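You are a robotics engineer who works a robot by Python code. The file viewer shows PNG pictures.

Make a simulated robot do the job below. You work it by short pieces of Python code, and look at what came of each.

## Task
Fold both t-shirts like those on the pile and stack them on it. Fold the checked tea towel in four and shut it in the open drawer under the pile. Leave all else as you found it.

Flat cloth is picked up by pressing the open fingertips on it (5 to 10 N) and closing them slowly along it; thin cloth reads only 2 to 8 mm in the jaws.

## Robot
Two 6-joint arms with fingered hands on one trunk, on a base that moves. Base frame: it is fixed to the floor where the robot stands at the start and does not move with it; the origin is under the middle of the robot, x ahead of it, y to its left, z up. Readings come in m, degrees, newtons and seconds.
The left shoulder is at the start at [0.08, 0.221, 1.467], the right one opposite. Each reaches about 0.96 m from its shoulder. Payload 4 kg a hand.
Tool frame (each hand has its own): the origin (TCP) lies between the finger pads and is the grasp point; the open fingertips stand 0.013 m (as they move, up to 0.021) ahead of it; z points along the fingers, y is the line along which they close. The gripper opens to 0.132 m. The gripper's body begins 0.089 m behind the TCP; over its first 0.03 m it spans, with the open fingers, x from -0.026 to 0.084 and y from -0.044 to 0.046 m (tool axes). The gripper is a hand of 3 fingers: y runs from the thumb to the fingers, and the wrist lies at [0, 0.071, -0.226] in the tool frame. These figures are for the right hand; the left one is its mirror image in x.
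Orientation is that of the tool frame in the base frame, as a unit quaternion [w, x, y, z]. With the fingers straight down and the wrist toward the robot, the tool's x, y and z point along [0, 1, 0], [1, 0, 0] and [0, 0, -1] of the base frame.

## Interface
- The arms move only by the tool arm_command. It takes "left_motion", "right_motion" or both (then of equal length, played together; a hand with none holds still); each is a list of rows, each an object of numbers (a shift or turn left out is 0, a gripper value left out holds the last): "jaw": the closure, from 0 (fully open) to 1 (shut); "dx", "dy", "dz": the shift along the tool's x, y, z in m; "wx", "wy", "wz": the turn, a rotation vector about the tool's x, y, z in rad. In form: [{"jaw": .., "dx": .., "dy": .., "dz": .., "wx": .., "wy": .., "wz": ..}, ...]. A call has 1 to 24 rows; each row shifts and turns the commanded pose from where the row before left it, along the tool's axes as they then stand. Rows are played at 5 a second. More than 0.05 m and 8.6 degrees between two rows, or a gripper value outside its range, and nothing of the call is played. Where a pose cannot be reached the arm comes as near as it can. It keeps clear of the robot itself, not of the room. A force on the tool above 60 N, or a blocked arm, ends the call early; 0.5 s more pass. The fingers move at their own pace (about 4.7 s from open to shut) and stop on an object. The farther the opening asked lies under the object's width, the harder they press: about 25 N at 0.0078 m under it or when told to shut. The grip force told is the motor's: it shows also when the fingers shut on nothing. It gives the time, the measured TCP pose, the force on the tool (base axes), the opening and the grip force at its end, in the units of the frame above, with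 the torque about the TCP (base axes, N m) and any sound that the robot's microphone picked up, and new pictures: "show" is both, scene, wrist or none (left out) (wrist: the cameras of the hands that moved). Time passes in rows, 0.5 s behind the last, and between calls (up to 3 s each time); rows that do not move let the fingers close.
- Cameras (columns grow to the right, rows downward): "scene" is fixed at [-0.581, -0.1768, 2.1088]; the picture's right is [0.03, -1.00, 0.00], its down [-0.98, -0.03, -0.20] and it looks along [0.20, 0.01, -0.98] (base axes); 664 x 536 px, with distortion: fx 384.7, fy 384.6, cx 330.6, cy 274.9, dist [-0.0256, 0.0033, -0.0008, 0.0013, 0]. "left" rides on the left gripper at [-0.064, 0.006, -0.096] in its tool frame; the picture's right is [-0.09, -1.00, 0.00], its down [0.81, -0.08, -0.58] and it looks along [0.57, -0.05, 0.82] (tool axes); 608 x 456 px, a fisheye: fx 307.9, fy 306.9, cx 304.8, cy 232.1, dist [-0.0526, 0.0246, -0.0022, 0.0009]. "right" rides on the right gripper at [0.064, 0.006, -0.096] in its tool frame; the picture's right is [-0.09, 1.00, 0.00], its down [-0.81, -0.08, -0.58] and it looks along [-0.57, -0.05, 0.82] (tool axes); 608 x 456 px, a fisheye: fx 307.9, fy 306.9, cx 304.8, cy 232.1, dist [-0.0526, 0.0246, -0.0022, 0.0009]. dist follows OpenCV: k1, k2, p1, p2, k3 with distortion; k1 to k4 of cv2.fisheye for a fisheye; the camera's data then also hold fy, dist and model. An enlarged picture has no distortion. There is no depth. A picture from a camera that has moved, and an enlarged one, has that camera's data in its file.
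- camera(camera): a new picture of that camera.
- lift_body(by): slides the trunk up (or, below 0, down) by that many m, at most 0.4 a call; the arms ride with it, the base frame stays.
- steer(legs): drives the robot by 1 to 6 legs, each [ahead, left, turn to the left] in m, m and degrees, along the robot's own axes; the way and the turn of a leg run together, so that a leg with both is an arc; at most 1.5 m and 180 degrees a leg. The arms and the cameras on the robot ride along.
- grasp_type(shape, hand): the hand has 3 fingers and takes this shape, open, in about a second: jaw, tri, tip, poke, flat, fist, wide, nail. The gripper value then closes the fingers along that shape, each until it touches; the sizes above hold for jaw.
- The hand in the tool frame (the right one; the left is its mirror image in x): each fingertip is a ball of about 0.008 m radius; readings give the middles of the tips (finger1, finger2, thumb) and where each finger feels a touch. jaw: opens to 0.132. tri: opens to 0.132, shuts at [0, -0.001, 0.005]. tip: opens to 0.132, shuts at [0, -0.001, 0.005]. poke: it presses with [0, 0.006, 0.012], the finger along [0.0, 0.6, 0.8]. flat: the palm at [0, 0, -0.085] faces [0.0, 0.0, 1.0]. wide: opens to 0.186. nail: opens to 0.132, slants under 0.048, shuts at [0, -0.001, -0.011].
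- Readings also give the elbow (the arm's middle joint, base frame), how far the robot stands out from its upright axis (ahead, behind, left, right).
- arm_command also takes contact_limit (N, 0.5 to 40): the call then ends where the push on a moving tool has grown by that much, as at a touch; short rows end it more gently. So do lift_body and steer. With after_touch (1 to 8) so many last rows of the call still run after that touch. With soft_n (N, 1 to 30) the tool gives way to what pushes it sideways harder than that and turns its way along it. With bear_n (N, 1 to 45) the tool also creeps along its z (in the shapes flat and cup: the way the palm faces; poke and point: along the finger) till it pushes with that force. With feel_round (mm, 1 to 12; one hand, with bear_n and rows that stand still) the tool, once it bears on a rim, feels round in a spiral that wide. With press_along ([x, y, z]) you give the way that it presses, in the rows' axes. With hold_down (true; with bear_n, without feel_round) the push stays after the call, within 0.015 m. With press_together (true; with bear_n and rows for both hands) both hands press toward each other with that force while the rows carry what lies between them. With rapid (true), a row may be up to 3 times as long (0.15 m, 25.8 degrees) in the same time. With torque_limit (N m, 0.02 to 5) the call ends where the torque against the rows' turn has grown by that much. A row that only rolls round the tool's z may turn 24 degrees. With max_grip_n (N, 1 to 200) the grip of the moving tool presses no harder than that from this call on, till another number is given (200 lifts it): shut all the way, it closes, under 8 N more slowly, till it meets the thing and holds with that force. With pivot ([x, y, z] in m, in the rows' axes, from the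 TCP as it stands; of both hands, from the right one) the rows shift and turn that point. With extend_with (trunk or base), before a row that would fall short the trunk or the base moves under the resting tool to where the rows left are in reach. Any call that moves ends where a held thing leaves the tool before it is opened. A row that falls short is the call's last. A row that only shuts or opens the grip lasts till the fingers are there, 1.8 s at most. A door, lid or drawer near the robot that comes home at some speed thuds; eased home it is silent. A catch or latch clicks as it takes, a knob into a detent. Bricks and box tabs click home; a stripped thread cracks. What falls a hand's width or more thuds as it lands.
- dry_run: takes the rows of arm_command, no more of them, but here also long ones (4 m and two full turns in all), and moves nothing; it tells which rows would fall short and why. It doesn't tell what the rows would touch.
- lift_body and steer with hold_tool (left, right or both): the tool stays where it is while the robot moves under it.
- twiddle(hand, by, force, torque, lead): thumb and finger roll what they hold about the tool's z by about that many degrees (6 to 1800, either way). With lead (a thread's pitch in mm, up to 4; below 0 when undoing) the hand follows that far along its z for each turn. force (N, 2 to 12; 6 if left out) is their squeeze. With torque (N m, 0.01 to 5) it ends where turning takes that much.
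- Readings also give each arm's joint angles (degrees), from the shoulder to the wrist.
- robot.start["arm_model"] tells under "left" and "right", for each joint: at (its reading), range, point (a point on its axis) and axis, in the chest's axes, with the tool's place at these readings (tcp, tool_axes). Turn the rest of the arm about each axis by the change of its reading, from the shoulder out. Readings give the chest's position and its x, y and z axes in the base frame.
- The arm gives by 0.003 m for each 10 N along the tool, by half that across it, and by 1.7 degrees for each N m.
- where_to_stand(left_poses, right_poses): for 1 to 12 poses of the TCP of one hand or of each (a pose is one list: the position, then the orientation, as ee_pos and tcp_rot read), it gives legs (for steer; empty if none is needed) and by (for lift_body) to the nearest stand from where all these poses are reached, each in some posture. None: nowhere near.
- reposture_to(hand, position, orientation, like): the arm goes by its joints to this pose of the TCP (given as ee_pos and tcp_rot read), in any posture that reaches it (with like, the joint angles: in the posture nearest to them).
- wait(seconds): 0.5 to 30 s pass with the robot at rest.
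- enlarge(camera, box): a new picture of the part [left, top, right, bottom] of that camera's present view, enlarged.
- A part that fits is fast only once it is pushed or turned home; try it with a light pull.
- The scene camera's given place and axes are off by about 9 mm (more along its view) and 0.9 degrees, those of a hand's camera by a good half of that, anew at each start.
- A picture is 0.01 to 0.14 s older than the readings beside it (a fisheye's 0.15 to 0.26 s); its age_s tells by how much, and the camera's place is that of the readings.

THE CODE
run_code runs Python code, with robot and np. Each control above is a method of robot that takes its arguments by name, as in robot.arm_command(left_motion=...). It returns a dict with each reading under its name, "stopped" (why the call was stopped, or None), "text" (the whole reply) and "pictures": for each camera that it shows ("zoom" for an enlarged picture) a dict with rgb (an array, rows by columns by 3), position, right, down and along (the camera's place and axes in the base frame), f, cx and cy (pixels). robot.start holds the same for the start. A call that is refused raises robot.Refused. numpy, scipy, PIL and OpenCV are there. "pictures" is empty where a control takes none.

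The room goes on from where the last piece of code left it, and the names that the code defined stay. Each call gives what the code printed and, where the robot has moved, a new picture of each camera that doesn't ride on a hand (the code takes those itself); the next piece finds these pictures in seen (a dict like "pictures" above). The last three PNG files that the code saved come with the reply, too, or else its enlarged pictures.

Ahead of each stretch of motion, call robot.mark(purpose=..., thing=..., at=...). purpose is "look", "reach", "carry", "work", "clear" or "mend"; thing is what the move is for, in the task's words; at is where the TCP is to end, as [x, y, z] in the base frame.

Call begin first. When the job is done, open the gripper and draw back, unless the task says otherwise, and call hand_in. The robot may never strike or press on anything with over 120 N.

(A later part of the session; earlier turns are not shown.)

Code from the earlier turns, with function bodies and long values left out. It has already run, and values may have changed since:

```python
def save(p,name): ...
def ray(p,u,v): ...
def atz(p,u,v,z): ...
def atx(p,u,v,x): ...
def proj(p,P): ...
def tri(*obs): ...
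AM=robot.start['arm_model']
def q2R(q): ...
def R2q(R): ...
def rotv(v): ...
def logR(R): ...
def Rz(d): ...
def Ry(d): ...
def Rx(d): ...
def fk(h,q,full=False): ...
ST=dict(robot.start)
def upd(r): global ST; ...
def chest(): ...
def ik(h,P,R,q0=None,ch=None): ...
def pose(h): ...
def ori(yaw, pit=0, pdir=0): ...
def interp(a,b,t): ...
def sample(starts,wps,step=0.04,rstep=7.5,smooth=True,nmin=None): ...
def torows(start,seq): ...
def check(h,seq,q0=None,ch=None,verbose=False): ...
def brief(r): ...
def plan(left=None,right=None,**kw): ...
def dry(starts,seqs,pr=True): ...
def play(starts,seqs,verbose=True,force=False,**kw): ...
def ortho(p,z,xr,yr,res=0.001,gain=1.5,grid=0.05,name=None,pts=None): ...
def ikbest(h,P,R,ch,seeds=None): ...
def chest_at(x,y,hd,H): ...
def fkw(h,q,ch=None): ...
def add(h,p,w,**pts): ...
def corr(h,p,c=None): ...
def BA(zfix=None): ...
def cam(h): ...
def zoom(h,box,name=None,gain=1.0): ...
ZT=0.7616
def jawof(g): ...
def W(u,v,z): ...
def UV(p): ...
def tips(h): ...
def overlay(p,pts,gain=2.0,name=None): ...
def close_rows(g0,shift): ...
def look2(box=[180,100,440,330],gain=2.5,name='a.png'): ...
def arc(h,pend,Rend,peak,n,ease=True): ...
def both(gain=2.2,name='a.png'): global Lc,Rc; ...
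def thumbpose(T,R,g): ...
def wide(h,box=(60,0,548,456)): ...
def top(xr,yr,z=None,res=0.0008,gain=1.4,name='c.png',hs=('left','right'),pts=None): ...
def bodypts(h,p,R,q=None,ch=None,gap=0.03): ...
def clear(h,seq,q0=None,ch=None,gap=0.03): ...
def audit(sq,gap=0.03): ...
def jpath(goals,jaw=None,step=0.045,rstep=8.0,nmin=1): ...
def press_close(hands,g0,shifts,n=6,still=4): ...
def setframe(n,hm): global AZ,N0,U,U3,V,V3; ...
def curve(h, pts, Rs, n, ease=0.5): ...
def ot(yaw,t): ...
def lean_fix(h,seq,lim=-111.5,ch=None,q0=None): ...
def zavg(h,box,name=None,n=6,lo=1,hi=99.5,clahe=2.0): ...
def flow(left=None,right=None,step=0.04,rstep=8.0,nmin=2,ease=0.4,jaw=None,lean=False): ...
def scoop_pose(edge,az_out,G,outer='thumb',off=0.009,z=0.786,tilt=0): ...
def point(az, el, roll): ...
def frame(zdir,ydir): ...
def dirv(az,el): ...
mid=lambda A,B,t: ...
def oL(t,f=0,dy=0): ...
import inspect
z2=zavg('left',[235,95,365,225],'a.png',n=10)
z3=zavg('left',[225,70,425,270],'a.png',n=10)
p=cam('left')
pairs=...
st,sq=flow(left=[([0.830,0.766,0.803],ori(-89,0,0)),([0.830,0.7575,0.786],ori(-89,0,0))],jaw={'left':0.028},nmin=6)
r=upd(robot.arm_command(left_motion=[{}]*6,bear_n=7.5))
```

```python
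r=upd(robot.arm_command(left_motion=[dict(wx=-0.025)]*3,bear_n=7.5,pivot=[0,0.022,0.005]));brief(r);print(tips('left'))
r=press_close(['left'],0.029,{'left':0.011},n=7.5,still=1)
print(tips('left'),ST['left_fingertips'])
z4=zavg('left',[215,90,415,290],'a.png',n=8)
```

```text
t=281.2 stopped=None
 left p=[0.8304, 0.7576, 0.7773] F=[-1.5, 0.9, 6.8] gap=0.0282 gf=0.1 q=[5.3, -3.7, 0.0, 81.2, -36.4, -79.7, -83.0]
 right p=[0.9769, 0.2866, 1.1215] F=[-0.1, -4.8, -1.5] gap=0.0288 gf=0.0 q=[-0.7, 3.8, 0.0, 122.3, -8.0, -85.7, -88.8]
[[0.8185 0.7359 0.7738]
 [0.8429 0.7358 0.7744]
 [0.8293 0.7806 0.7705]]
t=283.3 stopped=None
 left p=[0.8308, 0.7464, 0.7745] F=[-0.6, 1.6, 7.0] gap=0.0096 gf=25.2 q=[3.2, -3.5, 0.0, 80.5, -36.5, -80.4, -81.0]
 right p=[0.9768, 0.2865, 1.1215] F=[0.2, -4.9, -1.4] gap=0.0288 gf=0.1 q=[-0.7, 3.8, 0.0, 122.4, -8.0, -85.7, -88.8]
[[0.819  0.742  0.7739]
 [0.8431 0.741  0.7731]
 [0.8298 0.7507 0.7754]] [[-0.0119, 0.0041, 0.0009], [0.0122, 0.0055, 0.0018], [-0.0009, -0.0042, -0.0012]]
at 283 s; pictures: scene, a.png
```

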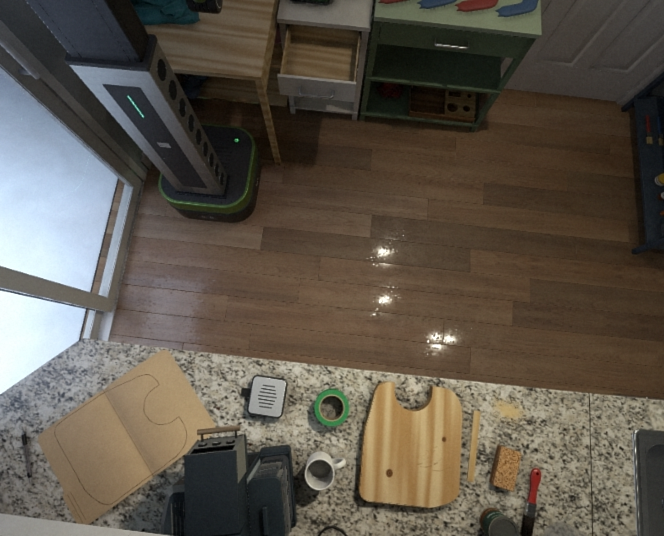

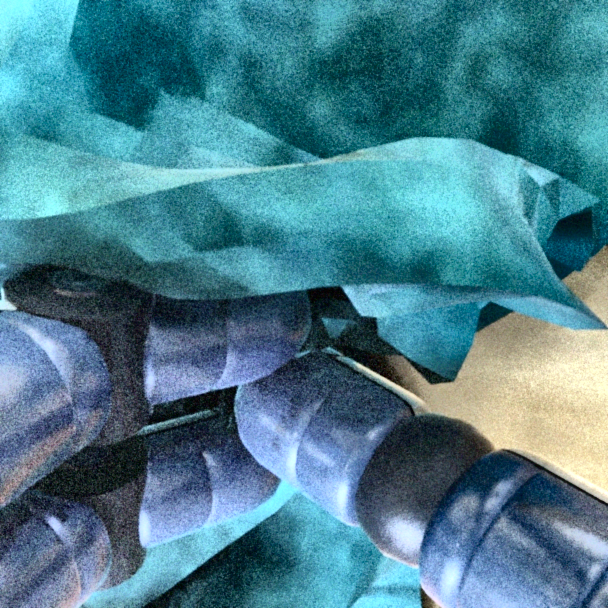

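```python
robot.mark(purpose='work',thing='teal t-shirt: fold the hem up to the collar',at=W(0.042,0,0.80).tolist())
st,sq=jpath({'right':[np.array([14,6,0,125,5,-88,-20.]),np.array([8,8,0,112,25,-85,125.])]},nmin=32)
n=len(sq['right']);print(n)
pts=[W(0.335,0,0.805),W(0.29,0,0.855),W(0.21,0,0.885),W(0.135,0,0.87),W(0.07,0,0.83),W(0.042,0,0.80)]
Rs=[oL(-2,0,0),oL(1,1,1),oL(4,4,2),oL(8,7,3),oL(12,6,2),oL(14,3,0)]
sq['left']=curve('left',pts,Rs,n,0.4);st['left']=pose('left')
audit(sq);SQ=sq
r=play(st,{h:SQ[h][:8] for h in SQ})
za=zavg('left',[170,40,450,300],'a.png',n=6)
```

```text
32
left 32 {'wall': 0.074, 'far': 0.351, 'sill': 0.301, 'top': 0.05, 'ik': 0.0} [ -45.   29.    0.   36.  -35. -106.  -36.]
right 32 {'wall': 0.566, 'far': 0.171, 'sill': 0.17, 'top': 0.288, 'ik': 0.0} [  8.   8.   0. 112.  25. -85. 125.]
between 0.132
t=285.6 stopped=None
 left p=[0.8301, 0.704, 0.8417] F=[-0.5, 0.3, -0.2] gap=0.0056 gf=24.8 q=[-6.9, -5.8, 0.0, 93.5, -39.7, -94.5, -80.0]
 right p=[1.0152, 0.1666, 1.2034] F=[0.3, -7.2, -1.3] gap=0.0288 gf=0.1 q=[11.9, 5.3, 0.0, 125.1, 1.1, -87.8, -41.6]
at 286 s; pictures: scene, a.png
```

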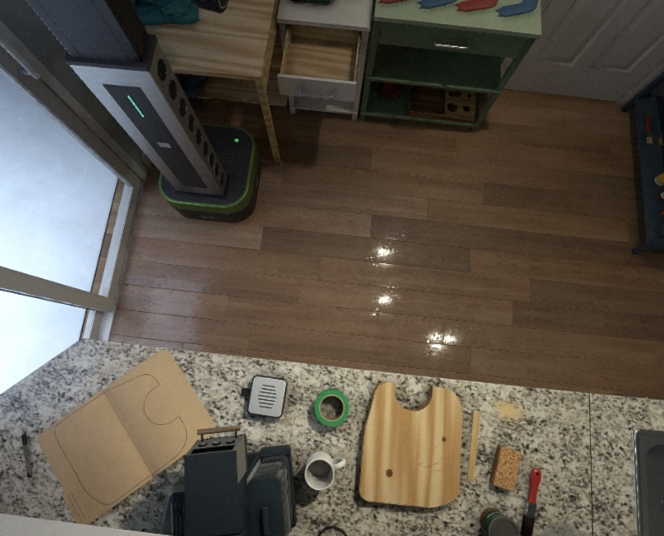

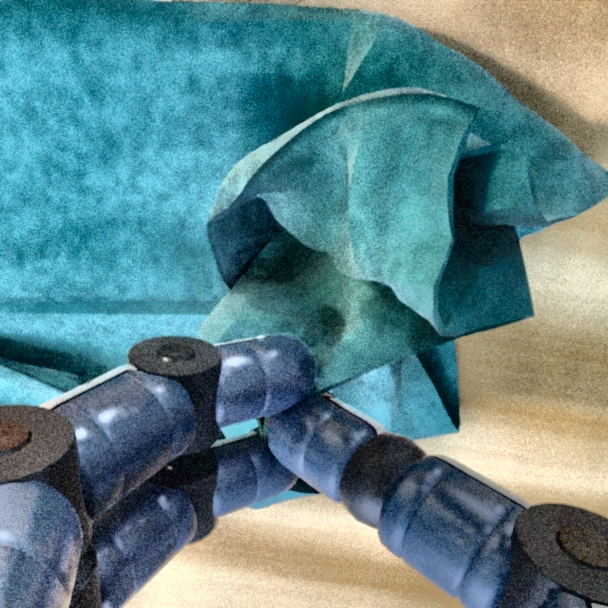

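```python
r=play({h:pose(h) for h in SQ},{h:SQ[h][8:17] for h in SQ})
both()
za=zavg('left',[130,10,480,330],'b.png',n=6)
```

```text
t=288.6 stopped=None
 left p=[0.8327, 0.589, 0.8834] F=[-0.8, 0.3, 0.1] gap=0.0053 gf=24.9 q=[-27.8, -1.3, 0.0, 94.5, -43.2, -109.9, -66.9]
 right p=[1.0177, 0.0908, 1.2195] F=[0.2, -7.0, -1.4] gap=0.0288 gf=0.1 q=[14.0, 6.6, 0.0, 124.3, 11.7, -87.9, 19.7]
at 289 s; pictures: scene, a.png, b.png
```

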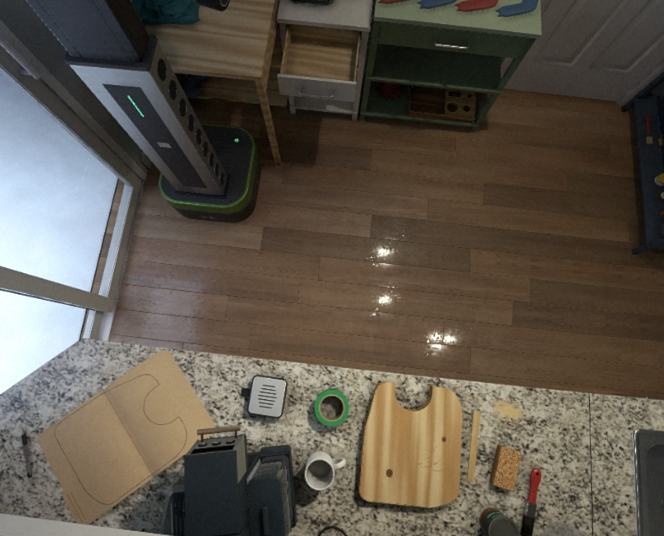

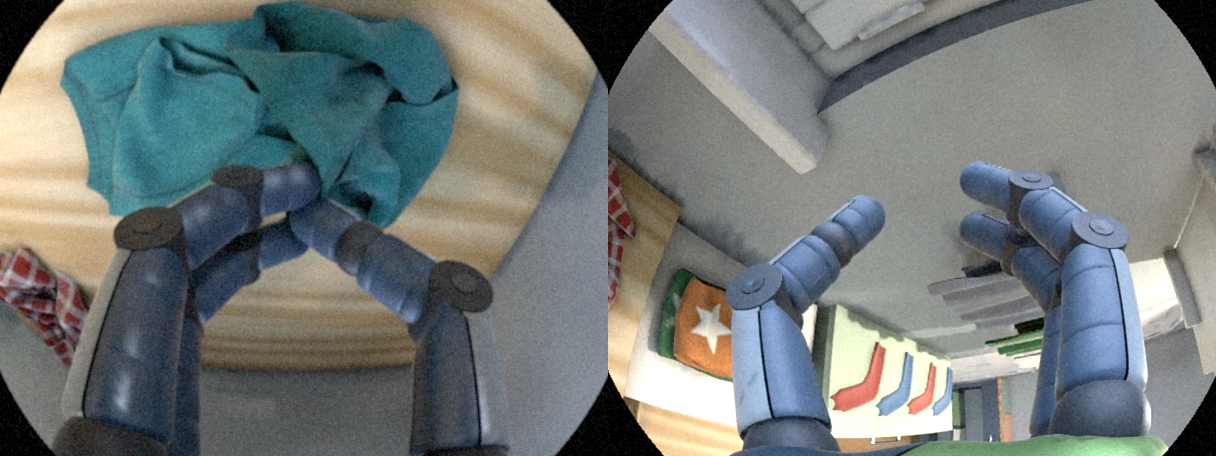

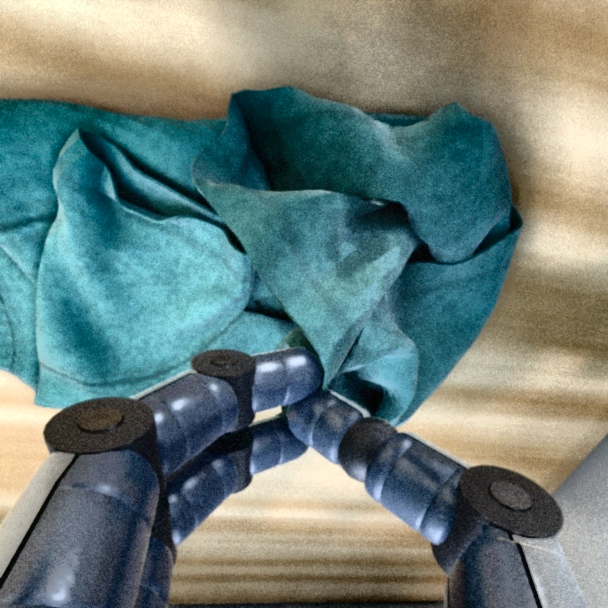

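```python
r=play({'right':pose('right')},{'right':SQ['right'][17:]})
both()
Rc=cam('right');c=proj(Rc,np.array([[0.83,0.60,0.81]]))[0];print(c)
x0,y0=int(np.clip(c[0]-70,0,608-140)),int(np.clip(c[1]-70,0,456-140))
zr=zavg('right',[x0,y0,x0+140,y0+140],'b.png',n=8)
zs=zoom('scene',[110,0,230,60],'c.png',gain=2.0)
```

```text
t=292.4 stopped=None
 left p=[0.8326, 0.5892, 0.8833] F=[-0.8, 0.3, 0.1] gap=0.0053 gf=25.3 q=[-27.8, -1.3, 0.0, 94.5, -43.2, -109.9, -66.9]
 right p=[0.9495, 0.1808, 1.0502] F=[-0.8, -0.6, -0.4] gap=0.0288 gf=0.1 q=[7.8, 7.7, 0.0, 112.6, 24.7, -85.2, 125.5]
[218.5302 388.2308]
at 292 s; pictures: scene, a.png, b.png, c.png
```

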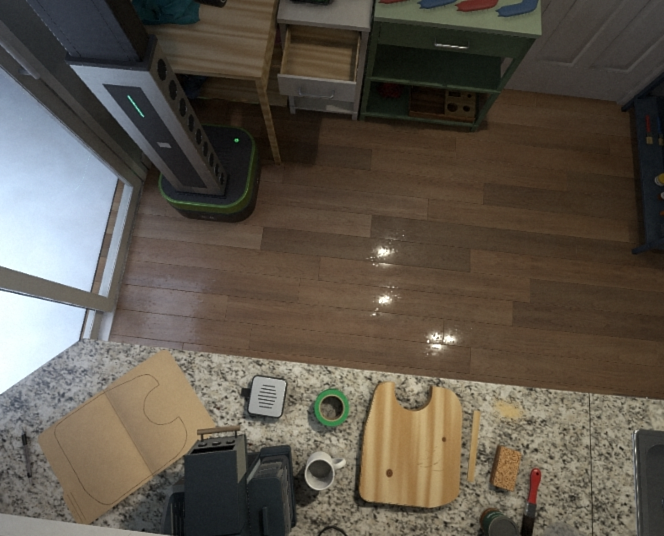

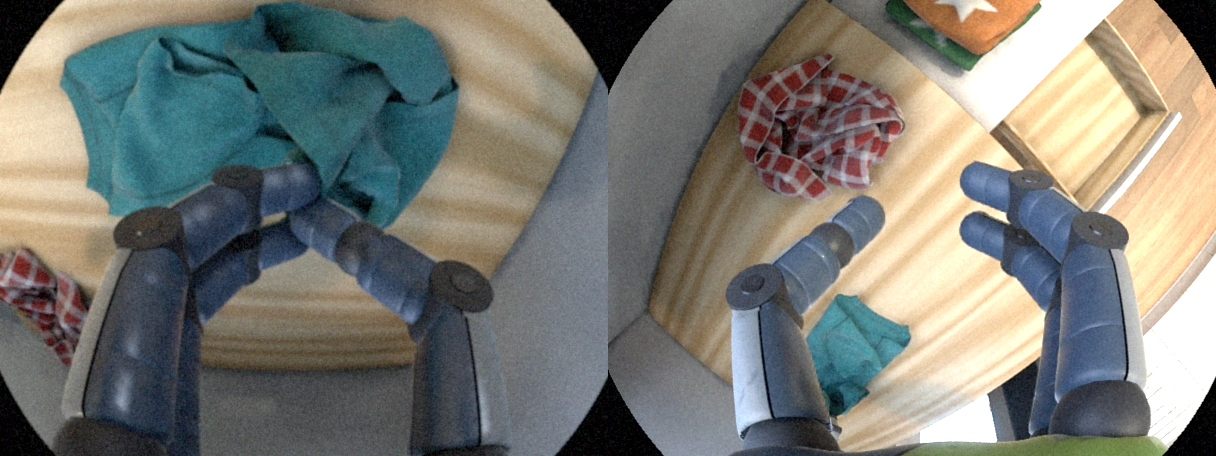

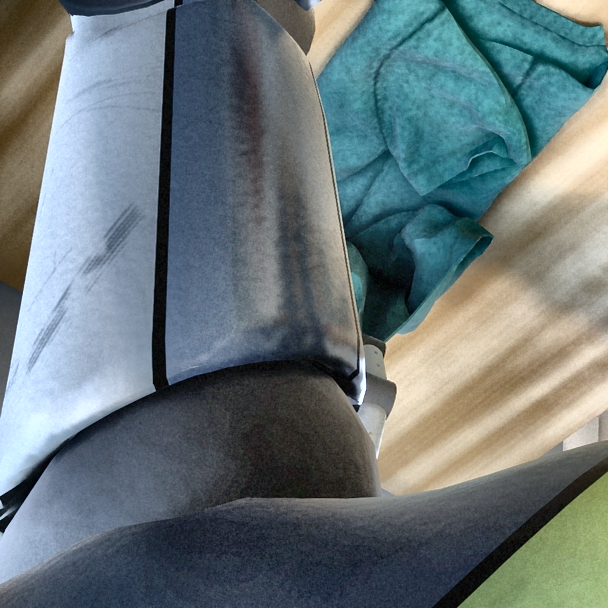

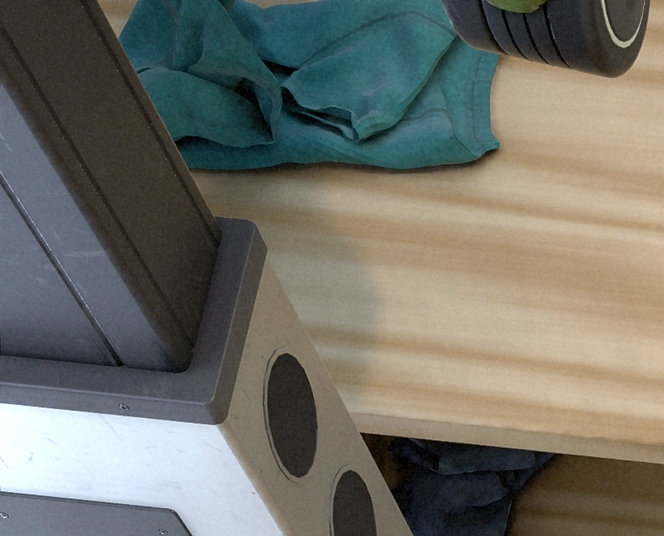

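```python
robot.mark(purpose='mend',thing='teal t-shirt: lay the sagging hem back flat',at=W(0.368,0,0.79).tolist())
st,sq=flow(left=[(W(0.215,0,0.912),oL(3,5,2)),(W(0.29,0,0.888),oL(0,2,1)),(W(0.345,0,0.832),oL(-3,0,0)),(W(0.366,0,0.795),oL(-4,0,0))],step=0.025)
audit(sq);print(check('left',sq['left']))
r=play(st,sq)
both()
za=zavg('left',[110,10,500,330],'b.png',n=6)
```

```text
left 12 {'wall': 0.052, 'far': 0.372, 'sill': 0.322, 'top': 0.062, 'ik': 0.0} [  6.  -4.   0.  85. -36. -81. -86.]
between 0.237
(0.0, np.float64(4.3), array([  6.,  -4.,   0.,  85., -36., -81., -86.]), array([ -26.,   -7.,    0.,   85.,  -43., -111.,  -86.]), array([  6.,  -2.,   0., 103., -36., -81., -70.]))
t=295.2 stopped=None
 left p=[0.8293, 0.766, 0.7942] F=[0.0, -0.5, 0.3] gap=0.0053 gf=25.1 q=[6.5, -4.6, 0.0, 85.1, -36.4, -81.4, -86.1]
 right p=[0.9498, 0.1809, 1.0504] F=[-0.7, -0.3, -0.2] gap=0.0288 gf=0.0 q=[7.8, 7.7, 0.0, 112.6, 24.7, -85.2, 125.3]
at 295 s; pictures: scene, a.png, b.png
```

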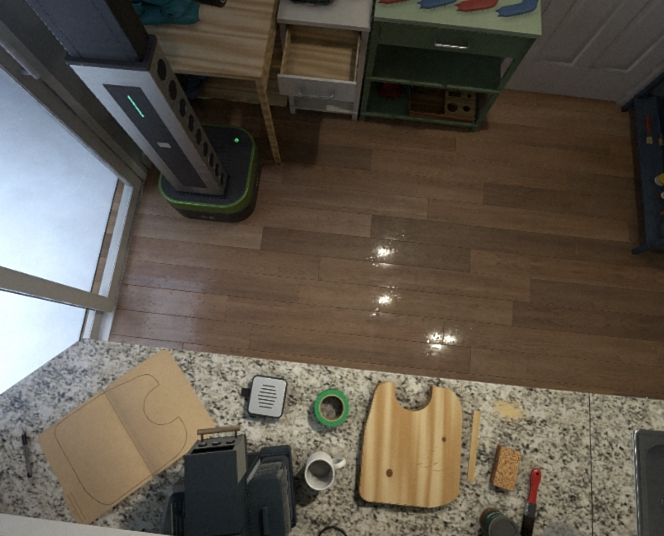

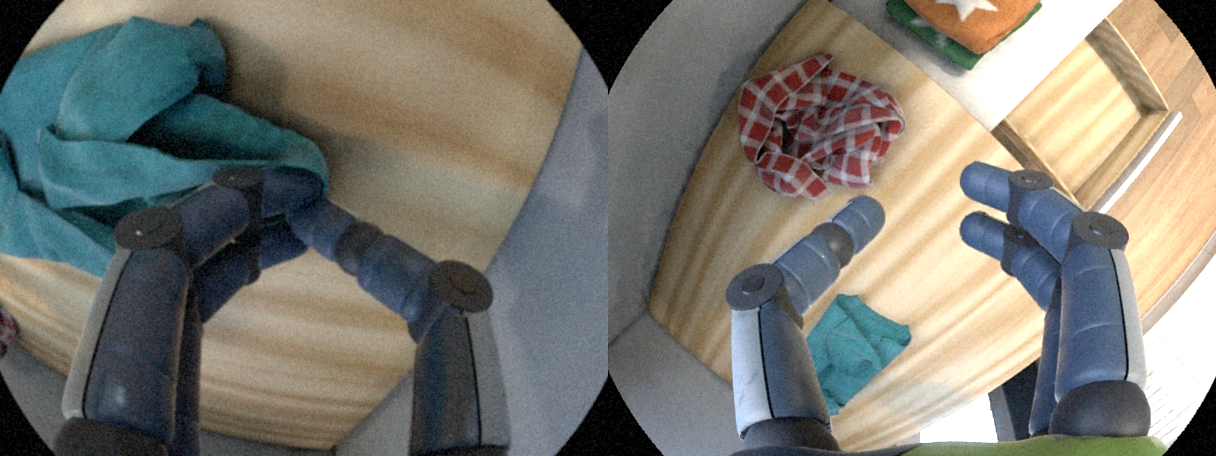

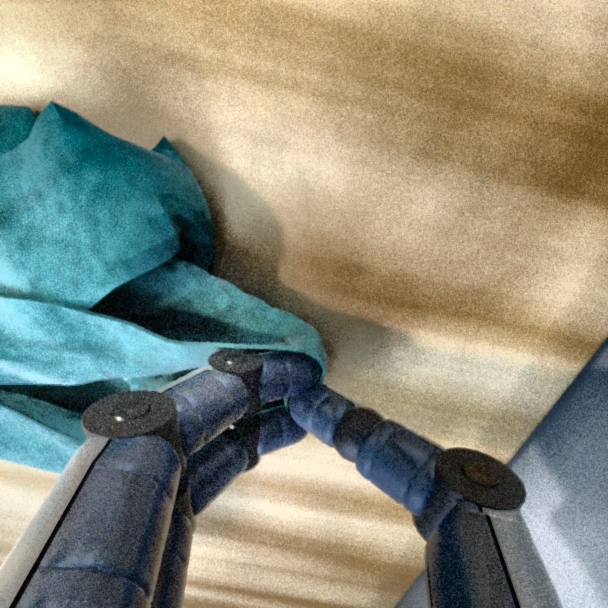

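```python
r=upd(robot.arm_command(left_motion=[dict(jaw=float(jawof(0.03)),dz=0.004),dict(jaw=float(jawof(0.03))),dict(jaw=float(jawof(0.03)))]));brief(r)
st,sq=flow(left=[([0.829,0.778,0.83],ori(-89,0,0)),([0.815,0.73,0.90],ori(-92,0,0))],jaw={'left':0.07},nmin=6,step=0.03)
audit(sq)
r=play(st,sq)
r=upd(robot.wait(seconds=0.5))
za=zavg('left',[130,10,430,290],'a.png',n=8)
p=cam('left');im=ortho(p,ZT+0.008,(0.70,1.0),(0.38,0.85),res=0.0006,gain=2.5,name='c.png')
```

```text
t=296.5 stopped=None
 left p=[0.8292, 0.7658, 0.7909] F=[-0.4, -0.3, 0.5] gap=0.0316 gf=0.1 q=[6.5, -4.5, 0.0, 84.4, -36.5, -80.9, -85.6]
 right p=[0.9497, 0.1809, 1.0505] F=[-0.6, -0.3, -0.2] gap=0.0288 gf=0.1 q=[7.8, 7.7, 0.0, 112.6, 24.7, -85.2, 125.3]
left 6 {'wall': 0.043, 'far': 0.374, 'sill': 0.324, 'top': 0.074, 'ik': 0.0} [ -3.  -9.   0. 106. -40. -98. -91.]
between 0.312
t=298.2 stopped=None
 left p=[0.8148, 0.7295, 0.8997] F=[-0.5, 0.1, 0.0] gap=0.0698 gf=0.0 q=[-2.7, -9.5, 0.0, 106.8, -40.4, -98.2, -90.9]
 right p=[0.9497, 0.1806, 1.0504] F=[-0.6, -0.6, -0.3] gap=0.0288 gf=0.1 q=[7.8, 7.8, 0.0, 112.6, 24.7, -85.2, 125.3]
at 299 s; pictures: scene, a.png, c.png
```

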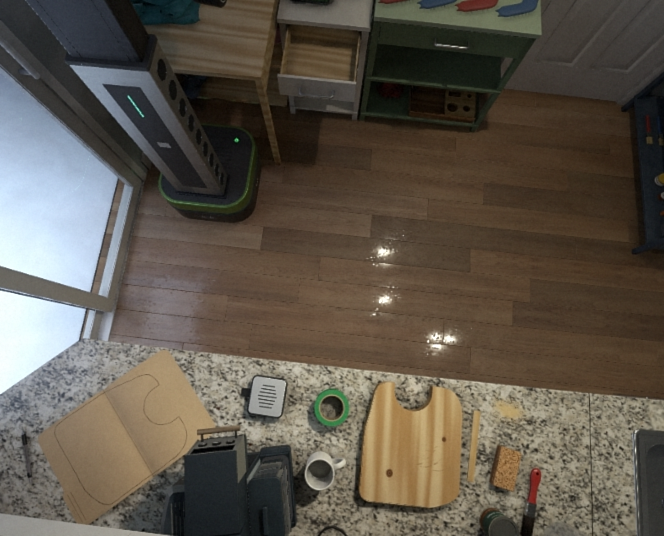

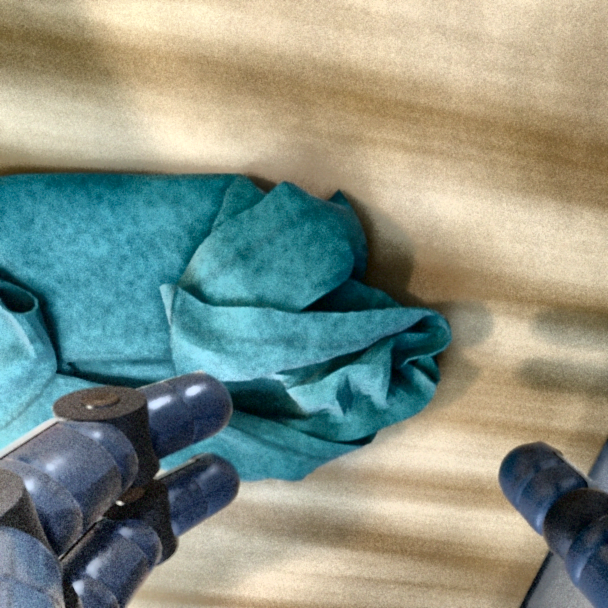

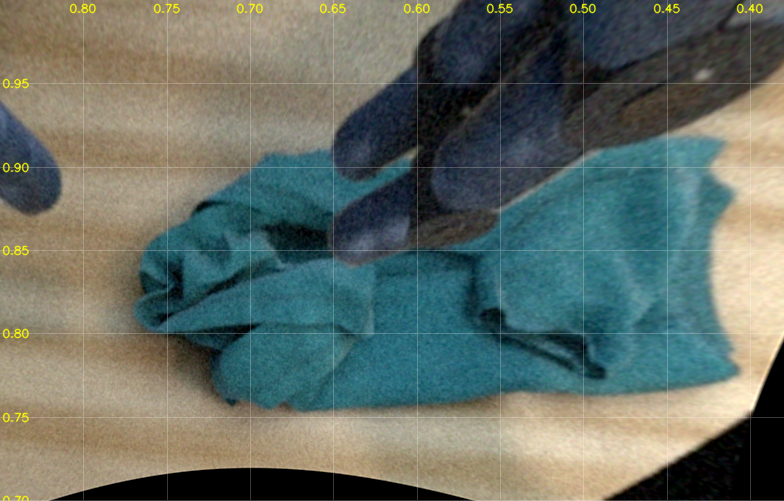

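```python
zb=zavg('left',[200,75,360,235],'a.png',n=12,clahe=2.5)
zc=zavg('left',[200,85,300,185],'b.png',n=12,clahe=3)
zd=zavg('left',[260,130,360,230],'c.png',n=12,clahe=3)
```

```text
at 299 s; pictures: a.png, b.png, c.png
```

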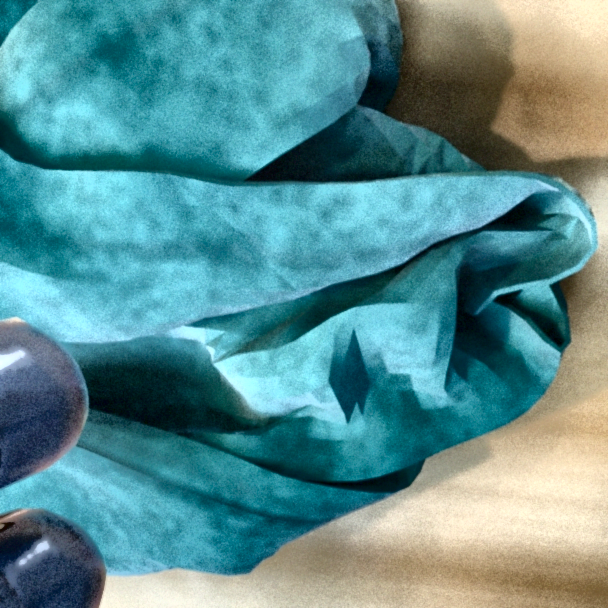

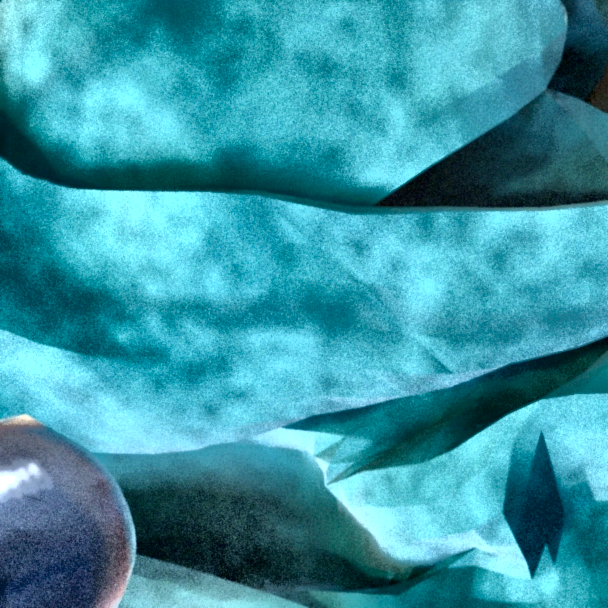

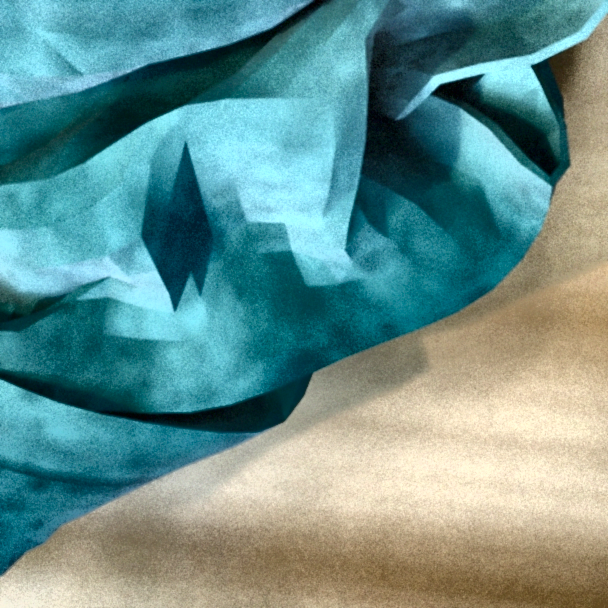

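```python
zA=zavg('left',[170,70,330,230],'b.png',n=12,clahe=2.5)
robot.mark(purpose='mend',thing='teal t-shirt: draw the near hem corner out flat',at=[0.80,0.63,0.79])
st,sq=flow(left=[([0.795,0.64,0.865],oL(0,0,0))],jaw={'left':0.05},nmin=5,step=0.03)
audit(sq);print(check('left',sq['left']))
r=play(st,sq)
zB=zavg('left',[220,60,440,280],'a.png',n=12,clahe=2.5)
p=cam('left');im=ortho(p,ZT+0.012,(0.72,0.96),(0.52,0.80),res=0.0004,gain=2.5,name='c.png',grid=0.02)
```

```text
left 5 {'wall': 0.107, 'far': 0.391, 'sill': 0.341, 'top': 0.136, 'ik': 0.0} [ -19.   -8.    0.   99.  -38. -106.  -73.]
between 0.278
(0.0, np.float64(4.4), array([ -19.,   -8.,    0.,   99.,  -38., -106.,  -73.]), array([ -19.,   -9.,    0.,   99.,  -40., -106.,  -88.]), array([ -5.,  -8.,   0., 106., -38., -99., -73.]))
t=300.3 stopped=None
 left p=[0.7952, 0.6399, 0.865] F=[-0.2, -0.2, 0.1] gap=0.0499 gf=0.2 q=[-18.8, -8.0, 0.0, 99.6, -38.0, -106.2, -72.6]
 right p=[0.9497, 0.1806, 1.0504] F=[-1.0, -0.3, 0.0] gap=0.0288 gf=0.0 q=[7.8, 7.8, 0.0, 112.6, 24.7, -85.2, 125.3]
at 300 s; pictures: scene, b.png, a.png, c.png
```

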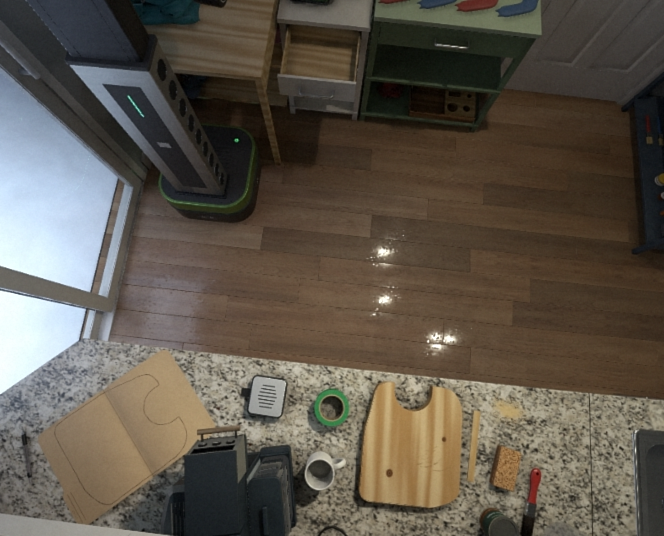

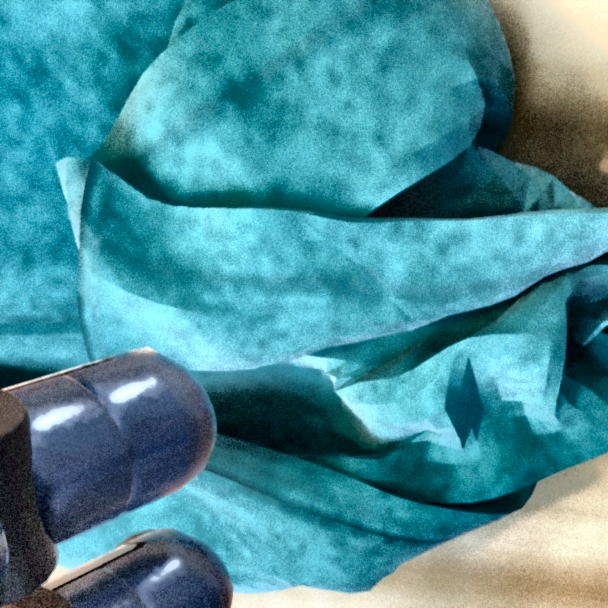

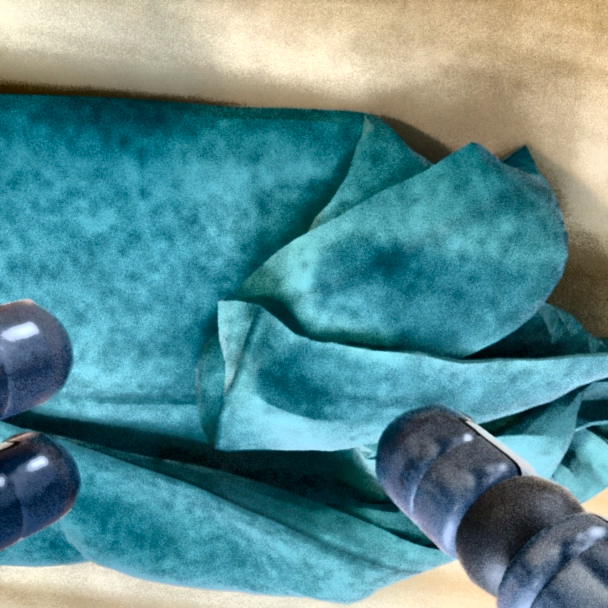

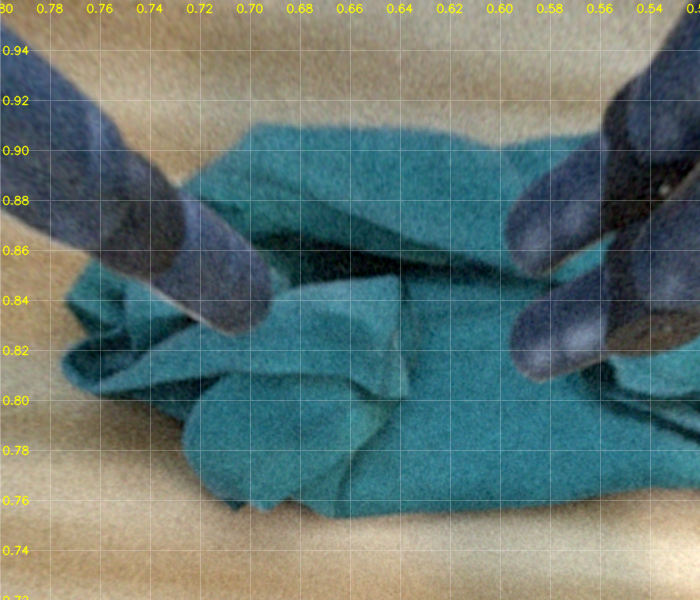

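```python
pairs={'tip':((57,160),(218,300)),'tip2':((92,157),(255,302)),'band low':((92,362),(215,447)),'lobe/band':((368,215),(466,357)),'far corner':((368,590),(362,602)),'band edge':((165,205),(303,340))}
for k,(a,b) in pairs.items(): print(k,tri((zA,*a),(zB,*b)))
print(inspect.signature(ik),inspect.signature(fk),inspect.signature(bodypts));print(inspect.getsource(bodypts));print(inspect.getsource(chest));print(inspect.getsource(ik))
```

```text
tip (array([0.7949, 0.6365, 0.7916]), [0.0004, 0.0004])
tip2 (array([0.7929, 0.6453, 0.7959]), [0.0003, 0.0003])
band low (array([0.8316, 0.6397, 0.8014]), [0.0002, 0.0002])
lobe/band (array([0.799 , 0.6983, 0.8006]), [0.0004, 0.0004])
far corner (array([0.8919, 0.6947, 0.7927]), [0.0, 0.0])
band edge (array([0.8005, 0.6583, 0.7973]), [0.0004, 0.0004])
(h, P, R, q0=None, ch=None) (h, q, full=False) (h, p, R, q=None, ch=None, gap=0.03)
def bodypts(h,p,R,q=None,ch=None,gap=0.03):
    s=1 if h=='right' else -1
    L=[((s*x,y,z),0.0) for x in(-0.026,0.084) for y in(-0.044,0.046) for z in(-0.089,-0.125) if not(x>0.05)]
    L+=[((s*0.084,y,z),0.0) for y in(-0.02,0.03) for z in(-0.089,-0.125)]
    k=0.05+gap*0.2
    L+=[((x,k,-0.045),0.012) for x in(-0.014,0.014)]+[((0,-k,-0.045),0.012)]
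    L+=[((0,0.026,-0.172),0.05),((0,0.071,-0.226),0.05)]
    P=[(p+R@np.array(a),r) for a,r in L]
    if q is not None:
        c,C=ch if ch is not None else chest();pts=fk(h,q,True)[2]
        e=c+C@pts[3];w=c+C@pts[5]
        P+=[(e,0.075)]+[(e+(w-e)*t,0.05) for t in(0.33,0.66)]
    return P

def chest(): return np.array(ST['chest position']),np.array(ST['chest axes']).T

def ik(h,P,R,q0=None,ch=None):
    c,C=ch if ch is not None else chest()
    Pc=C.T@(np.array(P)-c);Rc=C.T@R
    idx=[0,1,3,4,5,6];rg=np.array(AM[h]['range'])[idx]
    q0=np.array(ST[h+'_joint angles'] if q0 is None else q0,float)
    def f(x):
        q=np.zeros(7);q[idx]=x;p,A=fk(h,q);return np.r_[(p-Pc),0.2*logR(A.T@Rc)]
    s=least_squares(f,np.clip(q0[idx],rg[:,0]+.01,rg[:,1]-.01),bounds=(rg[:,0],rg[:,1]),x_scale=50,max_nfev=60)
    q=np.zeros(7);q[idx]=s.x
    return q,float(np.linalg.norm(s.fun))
at 300 s; pictures: none, as the robot has not moved
```

```python
def chat(x,y,hd,H): return np.array([x,y,H]),Rz(hd)
def tryik(h,P,R,ch,seeds=None):
    out=[]
    for q0 in seeds or ([0,0,0,90,-30,-85,-90],[0,0,0,90,30,-85,90],[-30,20,0,60,30,-85,120],[30,20,0,60,-30,-85,-120],[-30,20,0,60,-30,-85,-120],[30,20,0,60,30,-85,120]):
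        q,e=ik(h,P,R,q0,ch)
        if e<1e-3 and not any(np.abs(q-o).max()<2 for o in out): out.append(q)
    return [o.round().astype(int).tolist() for o in out]
print(AM['right']['range'],AM['left']['range'])
for b in [(0.399,0.48,-3.9,1.496),(0.399,0.48,-3.9,1.38),(0.40,0.53,25,1.45),(0.40,0.53,40,1.45),(0.40,0.53,40,1.40)]:
    ch=chat(*b);print(b)
    for h,P,y in [('right',(0.95,0.76,0.78),-135),('right',(0.95,0.76,0.78),180),('right',(0.89,0.76,0.78),180),('right',(0.89,0.44,0.80),180),('left',(0.73,0.77,0.78),-90),('left',(0.775,0.76,0.78),-90),('left',(0.775,0.76,0.78),-60),('left',(0.775,0.44,0.80),-90)]:
        print('  ',h,P,y,tryik(h,P,ori(y),ch))
```

```text
[[-107.0, 107.0], [-66.0, 124.0], [0.0, 0.0], [2.0, 147.0], [-164.0, 164.0], [-115.0, 115.0], [-172.0, 172.0]] [[-107.0, 107.0], [-66.0, 124.0], [0.0, 0.0], [2.0, 147.0], [-164.0, 164.0], [-115.0, 115.0], [-172.0, 172.0]]
(0.399, 0.48, -3.9, 1.496)
   right (0.95, 0.76, 0.78) -135 []
   right (0.95, 0.76, 0.78) 180 []
   right (0.89, 0.76, 0.78) 180 []
   right (0.89, 0.44, 0.8) 180 [[-31, 5, 0, 74, -25, -45, -140]]
   left (0.73, 0.77, 0.78) -90 [[5, -19, 0, 94, -41, -78, -81]]
   left (0.775, 0.76, 0.78) -90 [[3, -12, 0, 89, -41, -81, -80], [3, -12, 0, 89, 139, 81, 100]]
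   left (0.775, 0.76, 0.78) -60 [[5, -7, 0, 84, -34, -98, -59], [5, -7, 0, 84, 146, 98, 121]]
   left (0.775, 0.44, 0.8) -90 [[-45, 10, 0, 67, -26, -108, -42], [-45, 10, 0, 67, 154, 108, 138]]
(0.399, 0.48, -3.9, 1.38)
   right (0.95, 0.76, 0.78) -135 []
   right (0.95, 0.76, 0.78) 180 []
   right (0.89, 0.76, 0.78) 180 []
   right (0.89, 0.44, 0.8) 180 [[-31, 3, 0, 96, -19, -64, -150]]
   left (0.73, 0.77, 0.78) -90 [[5, -22, 0, 116, -40, -93, -93]]
   left (0.775, 0.76, 0.78) -90 [[3, -15, 0, 111, -40, -95, -93]]
   left (0.775, 0.76, 0.78) -60 [[5, -10, 0, 106, -38, -114, -71]]
   left (0.775, 0.44, 0.8) -90 []
(0.4, 0.53, 25, 1.45)
   right (0.95, 0.76, 0.78) -135 []
   right (0.95, 0.76, 0.78) 180 [[-27, 23, 0, 53, -38, -56, -113]]
   right (0.89, 0.76, 0.78) 180 [[-32, 16, 0, 64, -38, -62, -110], [-32, 16, 0, 64, 142, 62, 70]]
   right (0.89, 0.44, 0.8) 180 [[8, -17, 0, 104, -14, -49, -158]]
   left (0.73, 0.77, 0.78) -90 [[-35, -3, 0, 87, -39, -93, -79], [-35, -3, 0, 87, 141, 93, 101]]
   left (0.775, 0.76, 0.78) -90 [[-36, 5, 0, 79, -39, -92, -78], [-36, 5, 0, 79, 141, 92, 102]]
   left (0.775, 0.76, 0.78) -60 [[-34, 10, 0, 72, -32, -107, -54], [-33, 10, 0, 72, 148, 107, 126]]
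   left (0.775, 0.44, 0.8) -90 [[-70, 35, 0, 38, -28, -102, -44], [-70, 35, 0, 38, 152, 102, 136]]
(0.4, 0.53, 40, 1.45)
   right (0.95, 0.76, 0.78) -135 []
   right (0.95, 0.76, 0.78) 180 [[-11, 12, 0, 70, -36, -60, -116]]
   right (0.89, 0.76, 0.78) 180 [[-18, 6, 0, 78, -37, -65, -111], [-18, 6, 0, 78, 143, 65, 69]]
   right (0.89, 0.44, 0.8) 180 [[32, -24, 0, 109, -7, -46, -169]]
   left (0.73, 0.77, 0.78) -90 [[-47, 6, 0, 77, -40, -89, -81], [-47, 6, 0, 77, 140, 89, 99]]
   left (0.775, 0.76, 0.78) -90 [[-48, 14, 0, 67, -40, -88, -79], [-48, 14, 0, 67, 140, 88, 101]]
   left (0.775, 0.76, 0.78) -60 [[-46, 21, 0, 57, -32, -102, -54], [-46, 21, 0, 57, 148, 102, 126]]
   left (0.775, 0.44, 0.8) -90 []
(0.4, 0.53, 40, 1.4)
   right (0.95, 0.76, 0.78) -135 []
   right (0.95, 0.76, 0.78) 180 [[-11, 10, 0, 81, -33, -67, -122]]
   right (0.89, 0.76, 0.78) 180 [[-18, 5, 0, 88, -35, -72, -117]]
   right (0.89, 0.44, 0.8) 180 [[32, -25, 0, 118, -6, -54, -171]]
   left (0.73, 0.77, 0.78) -90 [[-47, 5, 0, 87, -40, -96, -86], [-47, 5, 0, 87, 140, 96, 94]]
   left (0.775, 0.76, 0.78) -90 [[-48, 13, 0, 77, -40, -95, -84], [-48, 13, 0, 77, 140, 95, 96]]
   left (0.775, 0.76, 0.78) -60 [[-46, 18, 0, 69, -34, -110, -60], [-46, 18, 0, 69, 146, 110, 120]]
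   left (0.775, 0.44, 0.8) -90 [[-80, 40, 0, 38, -30, -104, -51], [-80, 40, 0, 38, 150, 104, 129]]
at 300 s; pictures: none, as the robot has not moved
```

```python
st,sq=flow(left=[([0.802,0.642,0.825],ori(-90)),([0.802,0.643,0.793],ori(-90))],jaw={'left':0.03},nmin=6,step=0.03)
print(check('left',sq['left']))
r=play(st,sq)
z1=zavg('left',[225,100,405,280],'a.png',n=6)
print(tips('left'))
```

```text
(0.0, np.float64(2.8), array([-18.,  -5.,   0.,  84., -37., -95., -67.]), array([ -18.,   -7.,    0.,   84.,  -38., -105.,  -72.]), array([-18.,  -5.,   0.,  97., -37., -95., -67.]))
t=302.0 stopped=None
 left p=[0.8018, 0.6431, 0.7932] F=[-0.1, 0.0, 0.7] gap=0.0288 gf=0.1 q=[-17.9, -5.2, 0.0, 84.7, -36.9, -95.6, -66.6]
 right p=[0.9498, 0.1811, 1.0506] F=[-0.9, -0.4, -0.2] gap=0.0288 gf=0.0 q=[7.7, 7.7, 0.0, 112.6, 24.7, -85.2, 125.4]
[[0.7903 0.62   0.7891]
 [0.8136 0.6204 0.7884]
 [0.8017 0.6673 0.7891]]
at 302 s; pictures: scene, a.png
```

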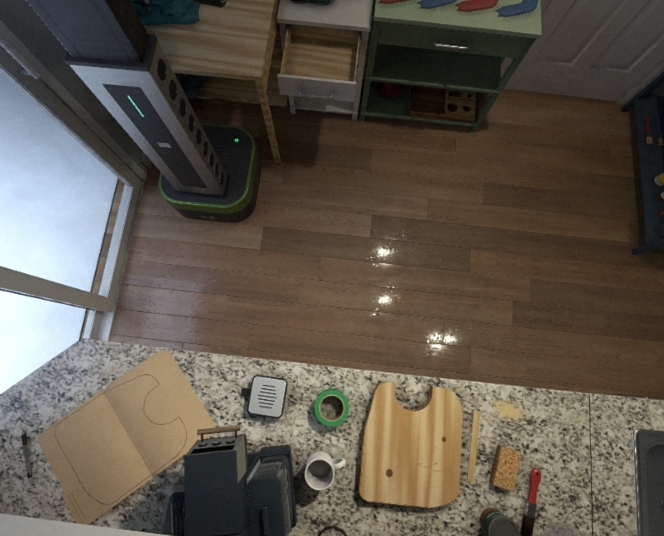

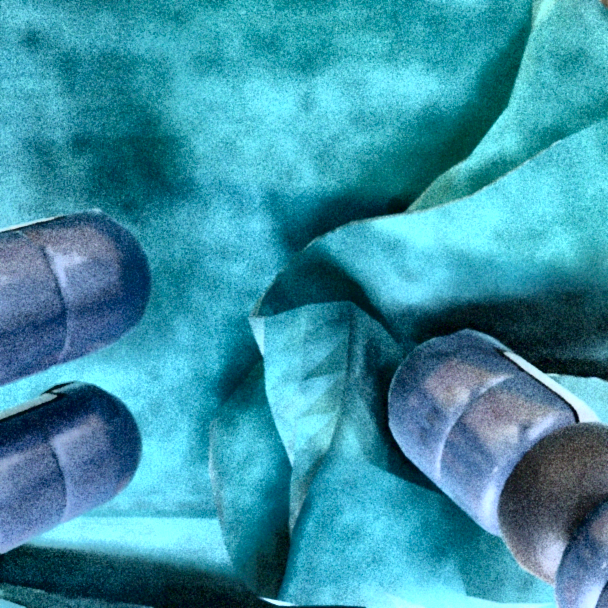

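```python
rows=[dict(dz=0.003,dx=0.002)]+close_rows(0.029,0.0)
r=upd(robot.arm_command(left_motion=rows));brief(r)
z1=zavg('left',[225,100,405,280],'b.png',n=6)
st,sq=flow(left=[([0.80,0.665,0.835],ori(-90)),([0.785,0.705,0.865],ori(-90))],step=0.02)
r=play(st,sq)
z1=zavg('left',[140,20,480,320],'a.png',n=6)
```

```text
t=306.4 stopped=None
 left p=[0.8036, 0.6429, 0.7898] F=[-0.4, 0.0, 0.1] gap=0.0 gf=25.2 q=[-17.8, -4.8, 0.0, 83.7, -36.9, -95.0, -66.3]
 right p=[0.9497, 0.1811, 1.0506] F=[-1.1, -0.3, -0.3] gap=0.0288 gf=0.1 q=[7.7, 7.7, 0.0, 112.6, 24.7, -85.2, 125.4]
t=308.1 stopped=None
 left p=[0.785, 0.7054, 0.8653] F=[-0.3, -0.1, 0.3] gap=0.0 gf=25.0 q=[-7.9, -12.8, 0.0, 104.1, -39.5, -98.0, -81.9]
 right p=[0.9496, 0.1813, 1.0507] F=[-1.0, -0.5, -0.1] gap=0.0288 gf=0.1 q=[7.7, 7.8, 0.0, 112.6, 24.7, -85.2, 125.4]
at 308 s; pictures: scene, b.png, a.png
```

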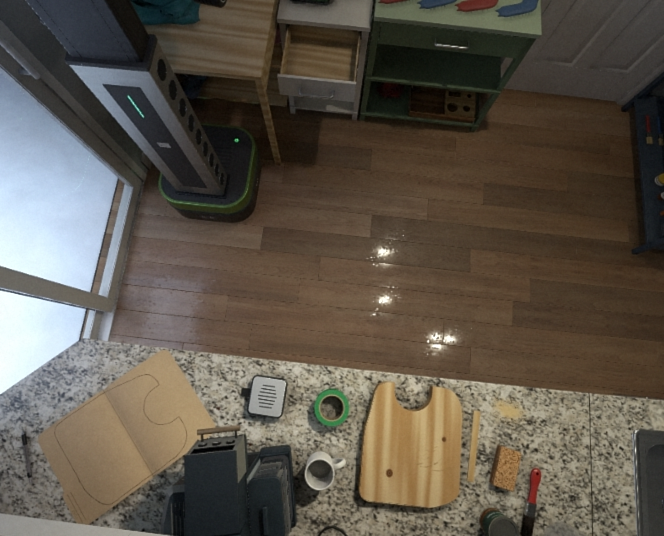

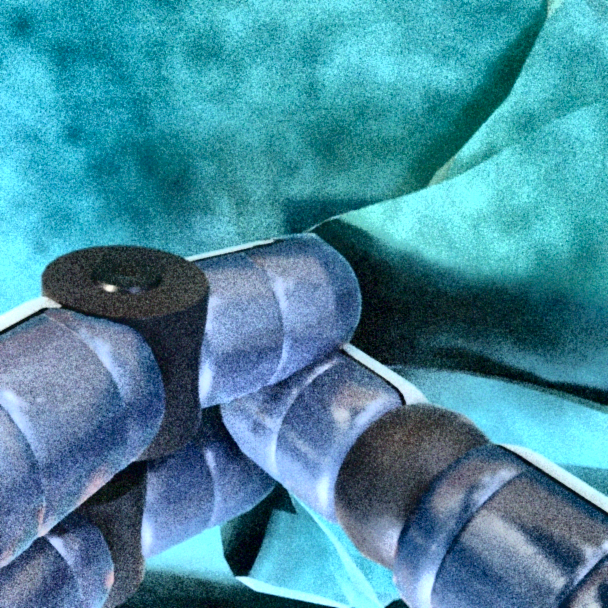

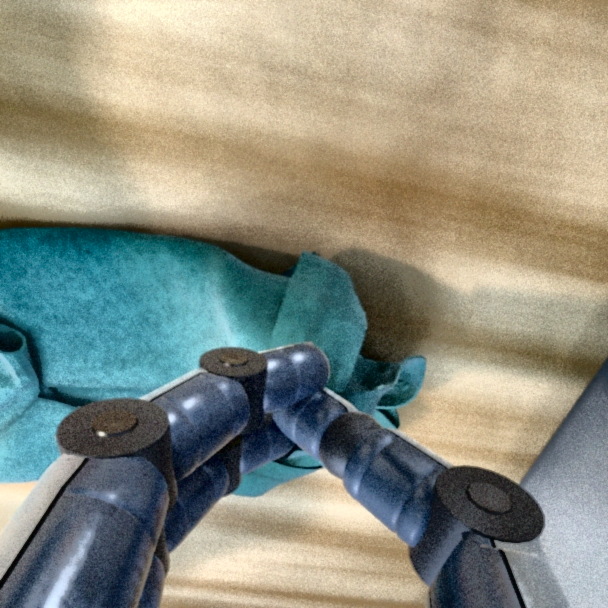

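```python
st,sq=flow(left=[([0.762,0.745,0.855],ori(-92)),([0.742,0.765,0.818],ori(-95))],step=0.02)
audit(sq)
r=play(st,sq)
both()
z1=zavg('left',[140,20,480,360],'b.png',n=6)
zs=zoom('scene',[110,0,230,60],'c.png',gain=2.0)
```

```text
left 6 {'wall': 0.062, 'far': 0.423, 'sill': 0.373, 'top': 0.089, 'ik': 0.0} [  4. -19.   0. 101. -40. -81. -88.]
between 0.32
t=310.0 stopped=None
 left p=[0.7422, 0.7651, 0.8177] F=[-0.1, -0.4, 0.3] gap=0.0 gf=25.3 q=[3.6, -19.6, 0.0, 101.5, -40.5, -80.5, -88.4]
 right p=[0.9498, 0.1813, 1.0506] F=[-0.9, -0.2, -0.1] gap=0.0288 gf=0.0 q=[7.7, 7.8, 0.0, 112.5, 24.7, -85.2, 125.4]
at 310 s; pictures: scene, a.png, b.png, c.png
```

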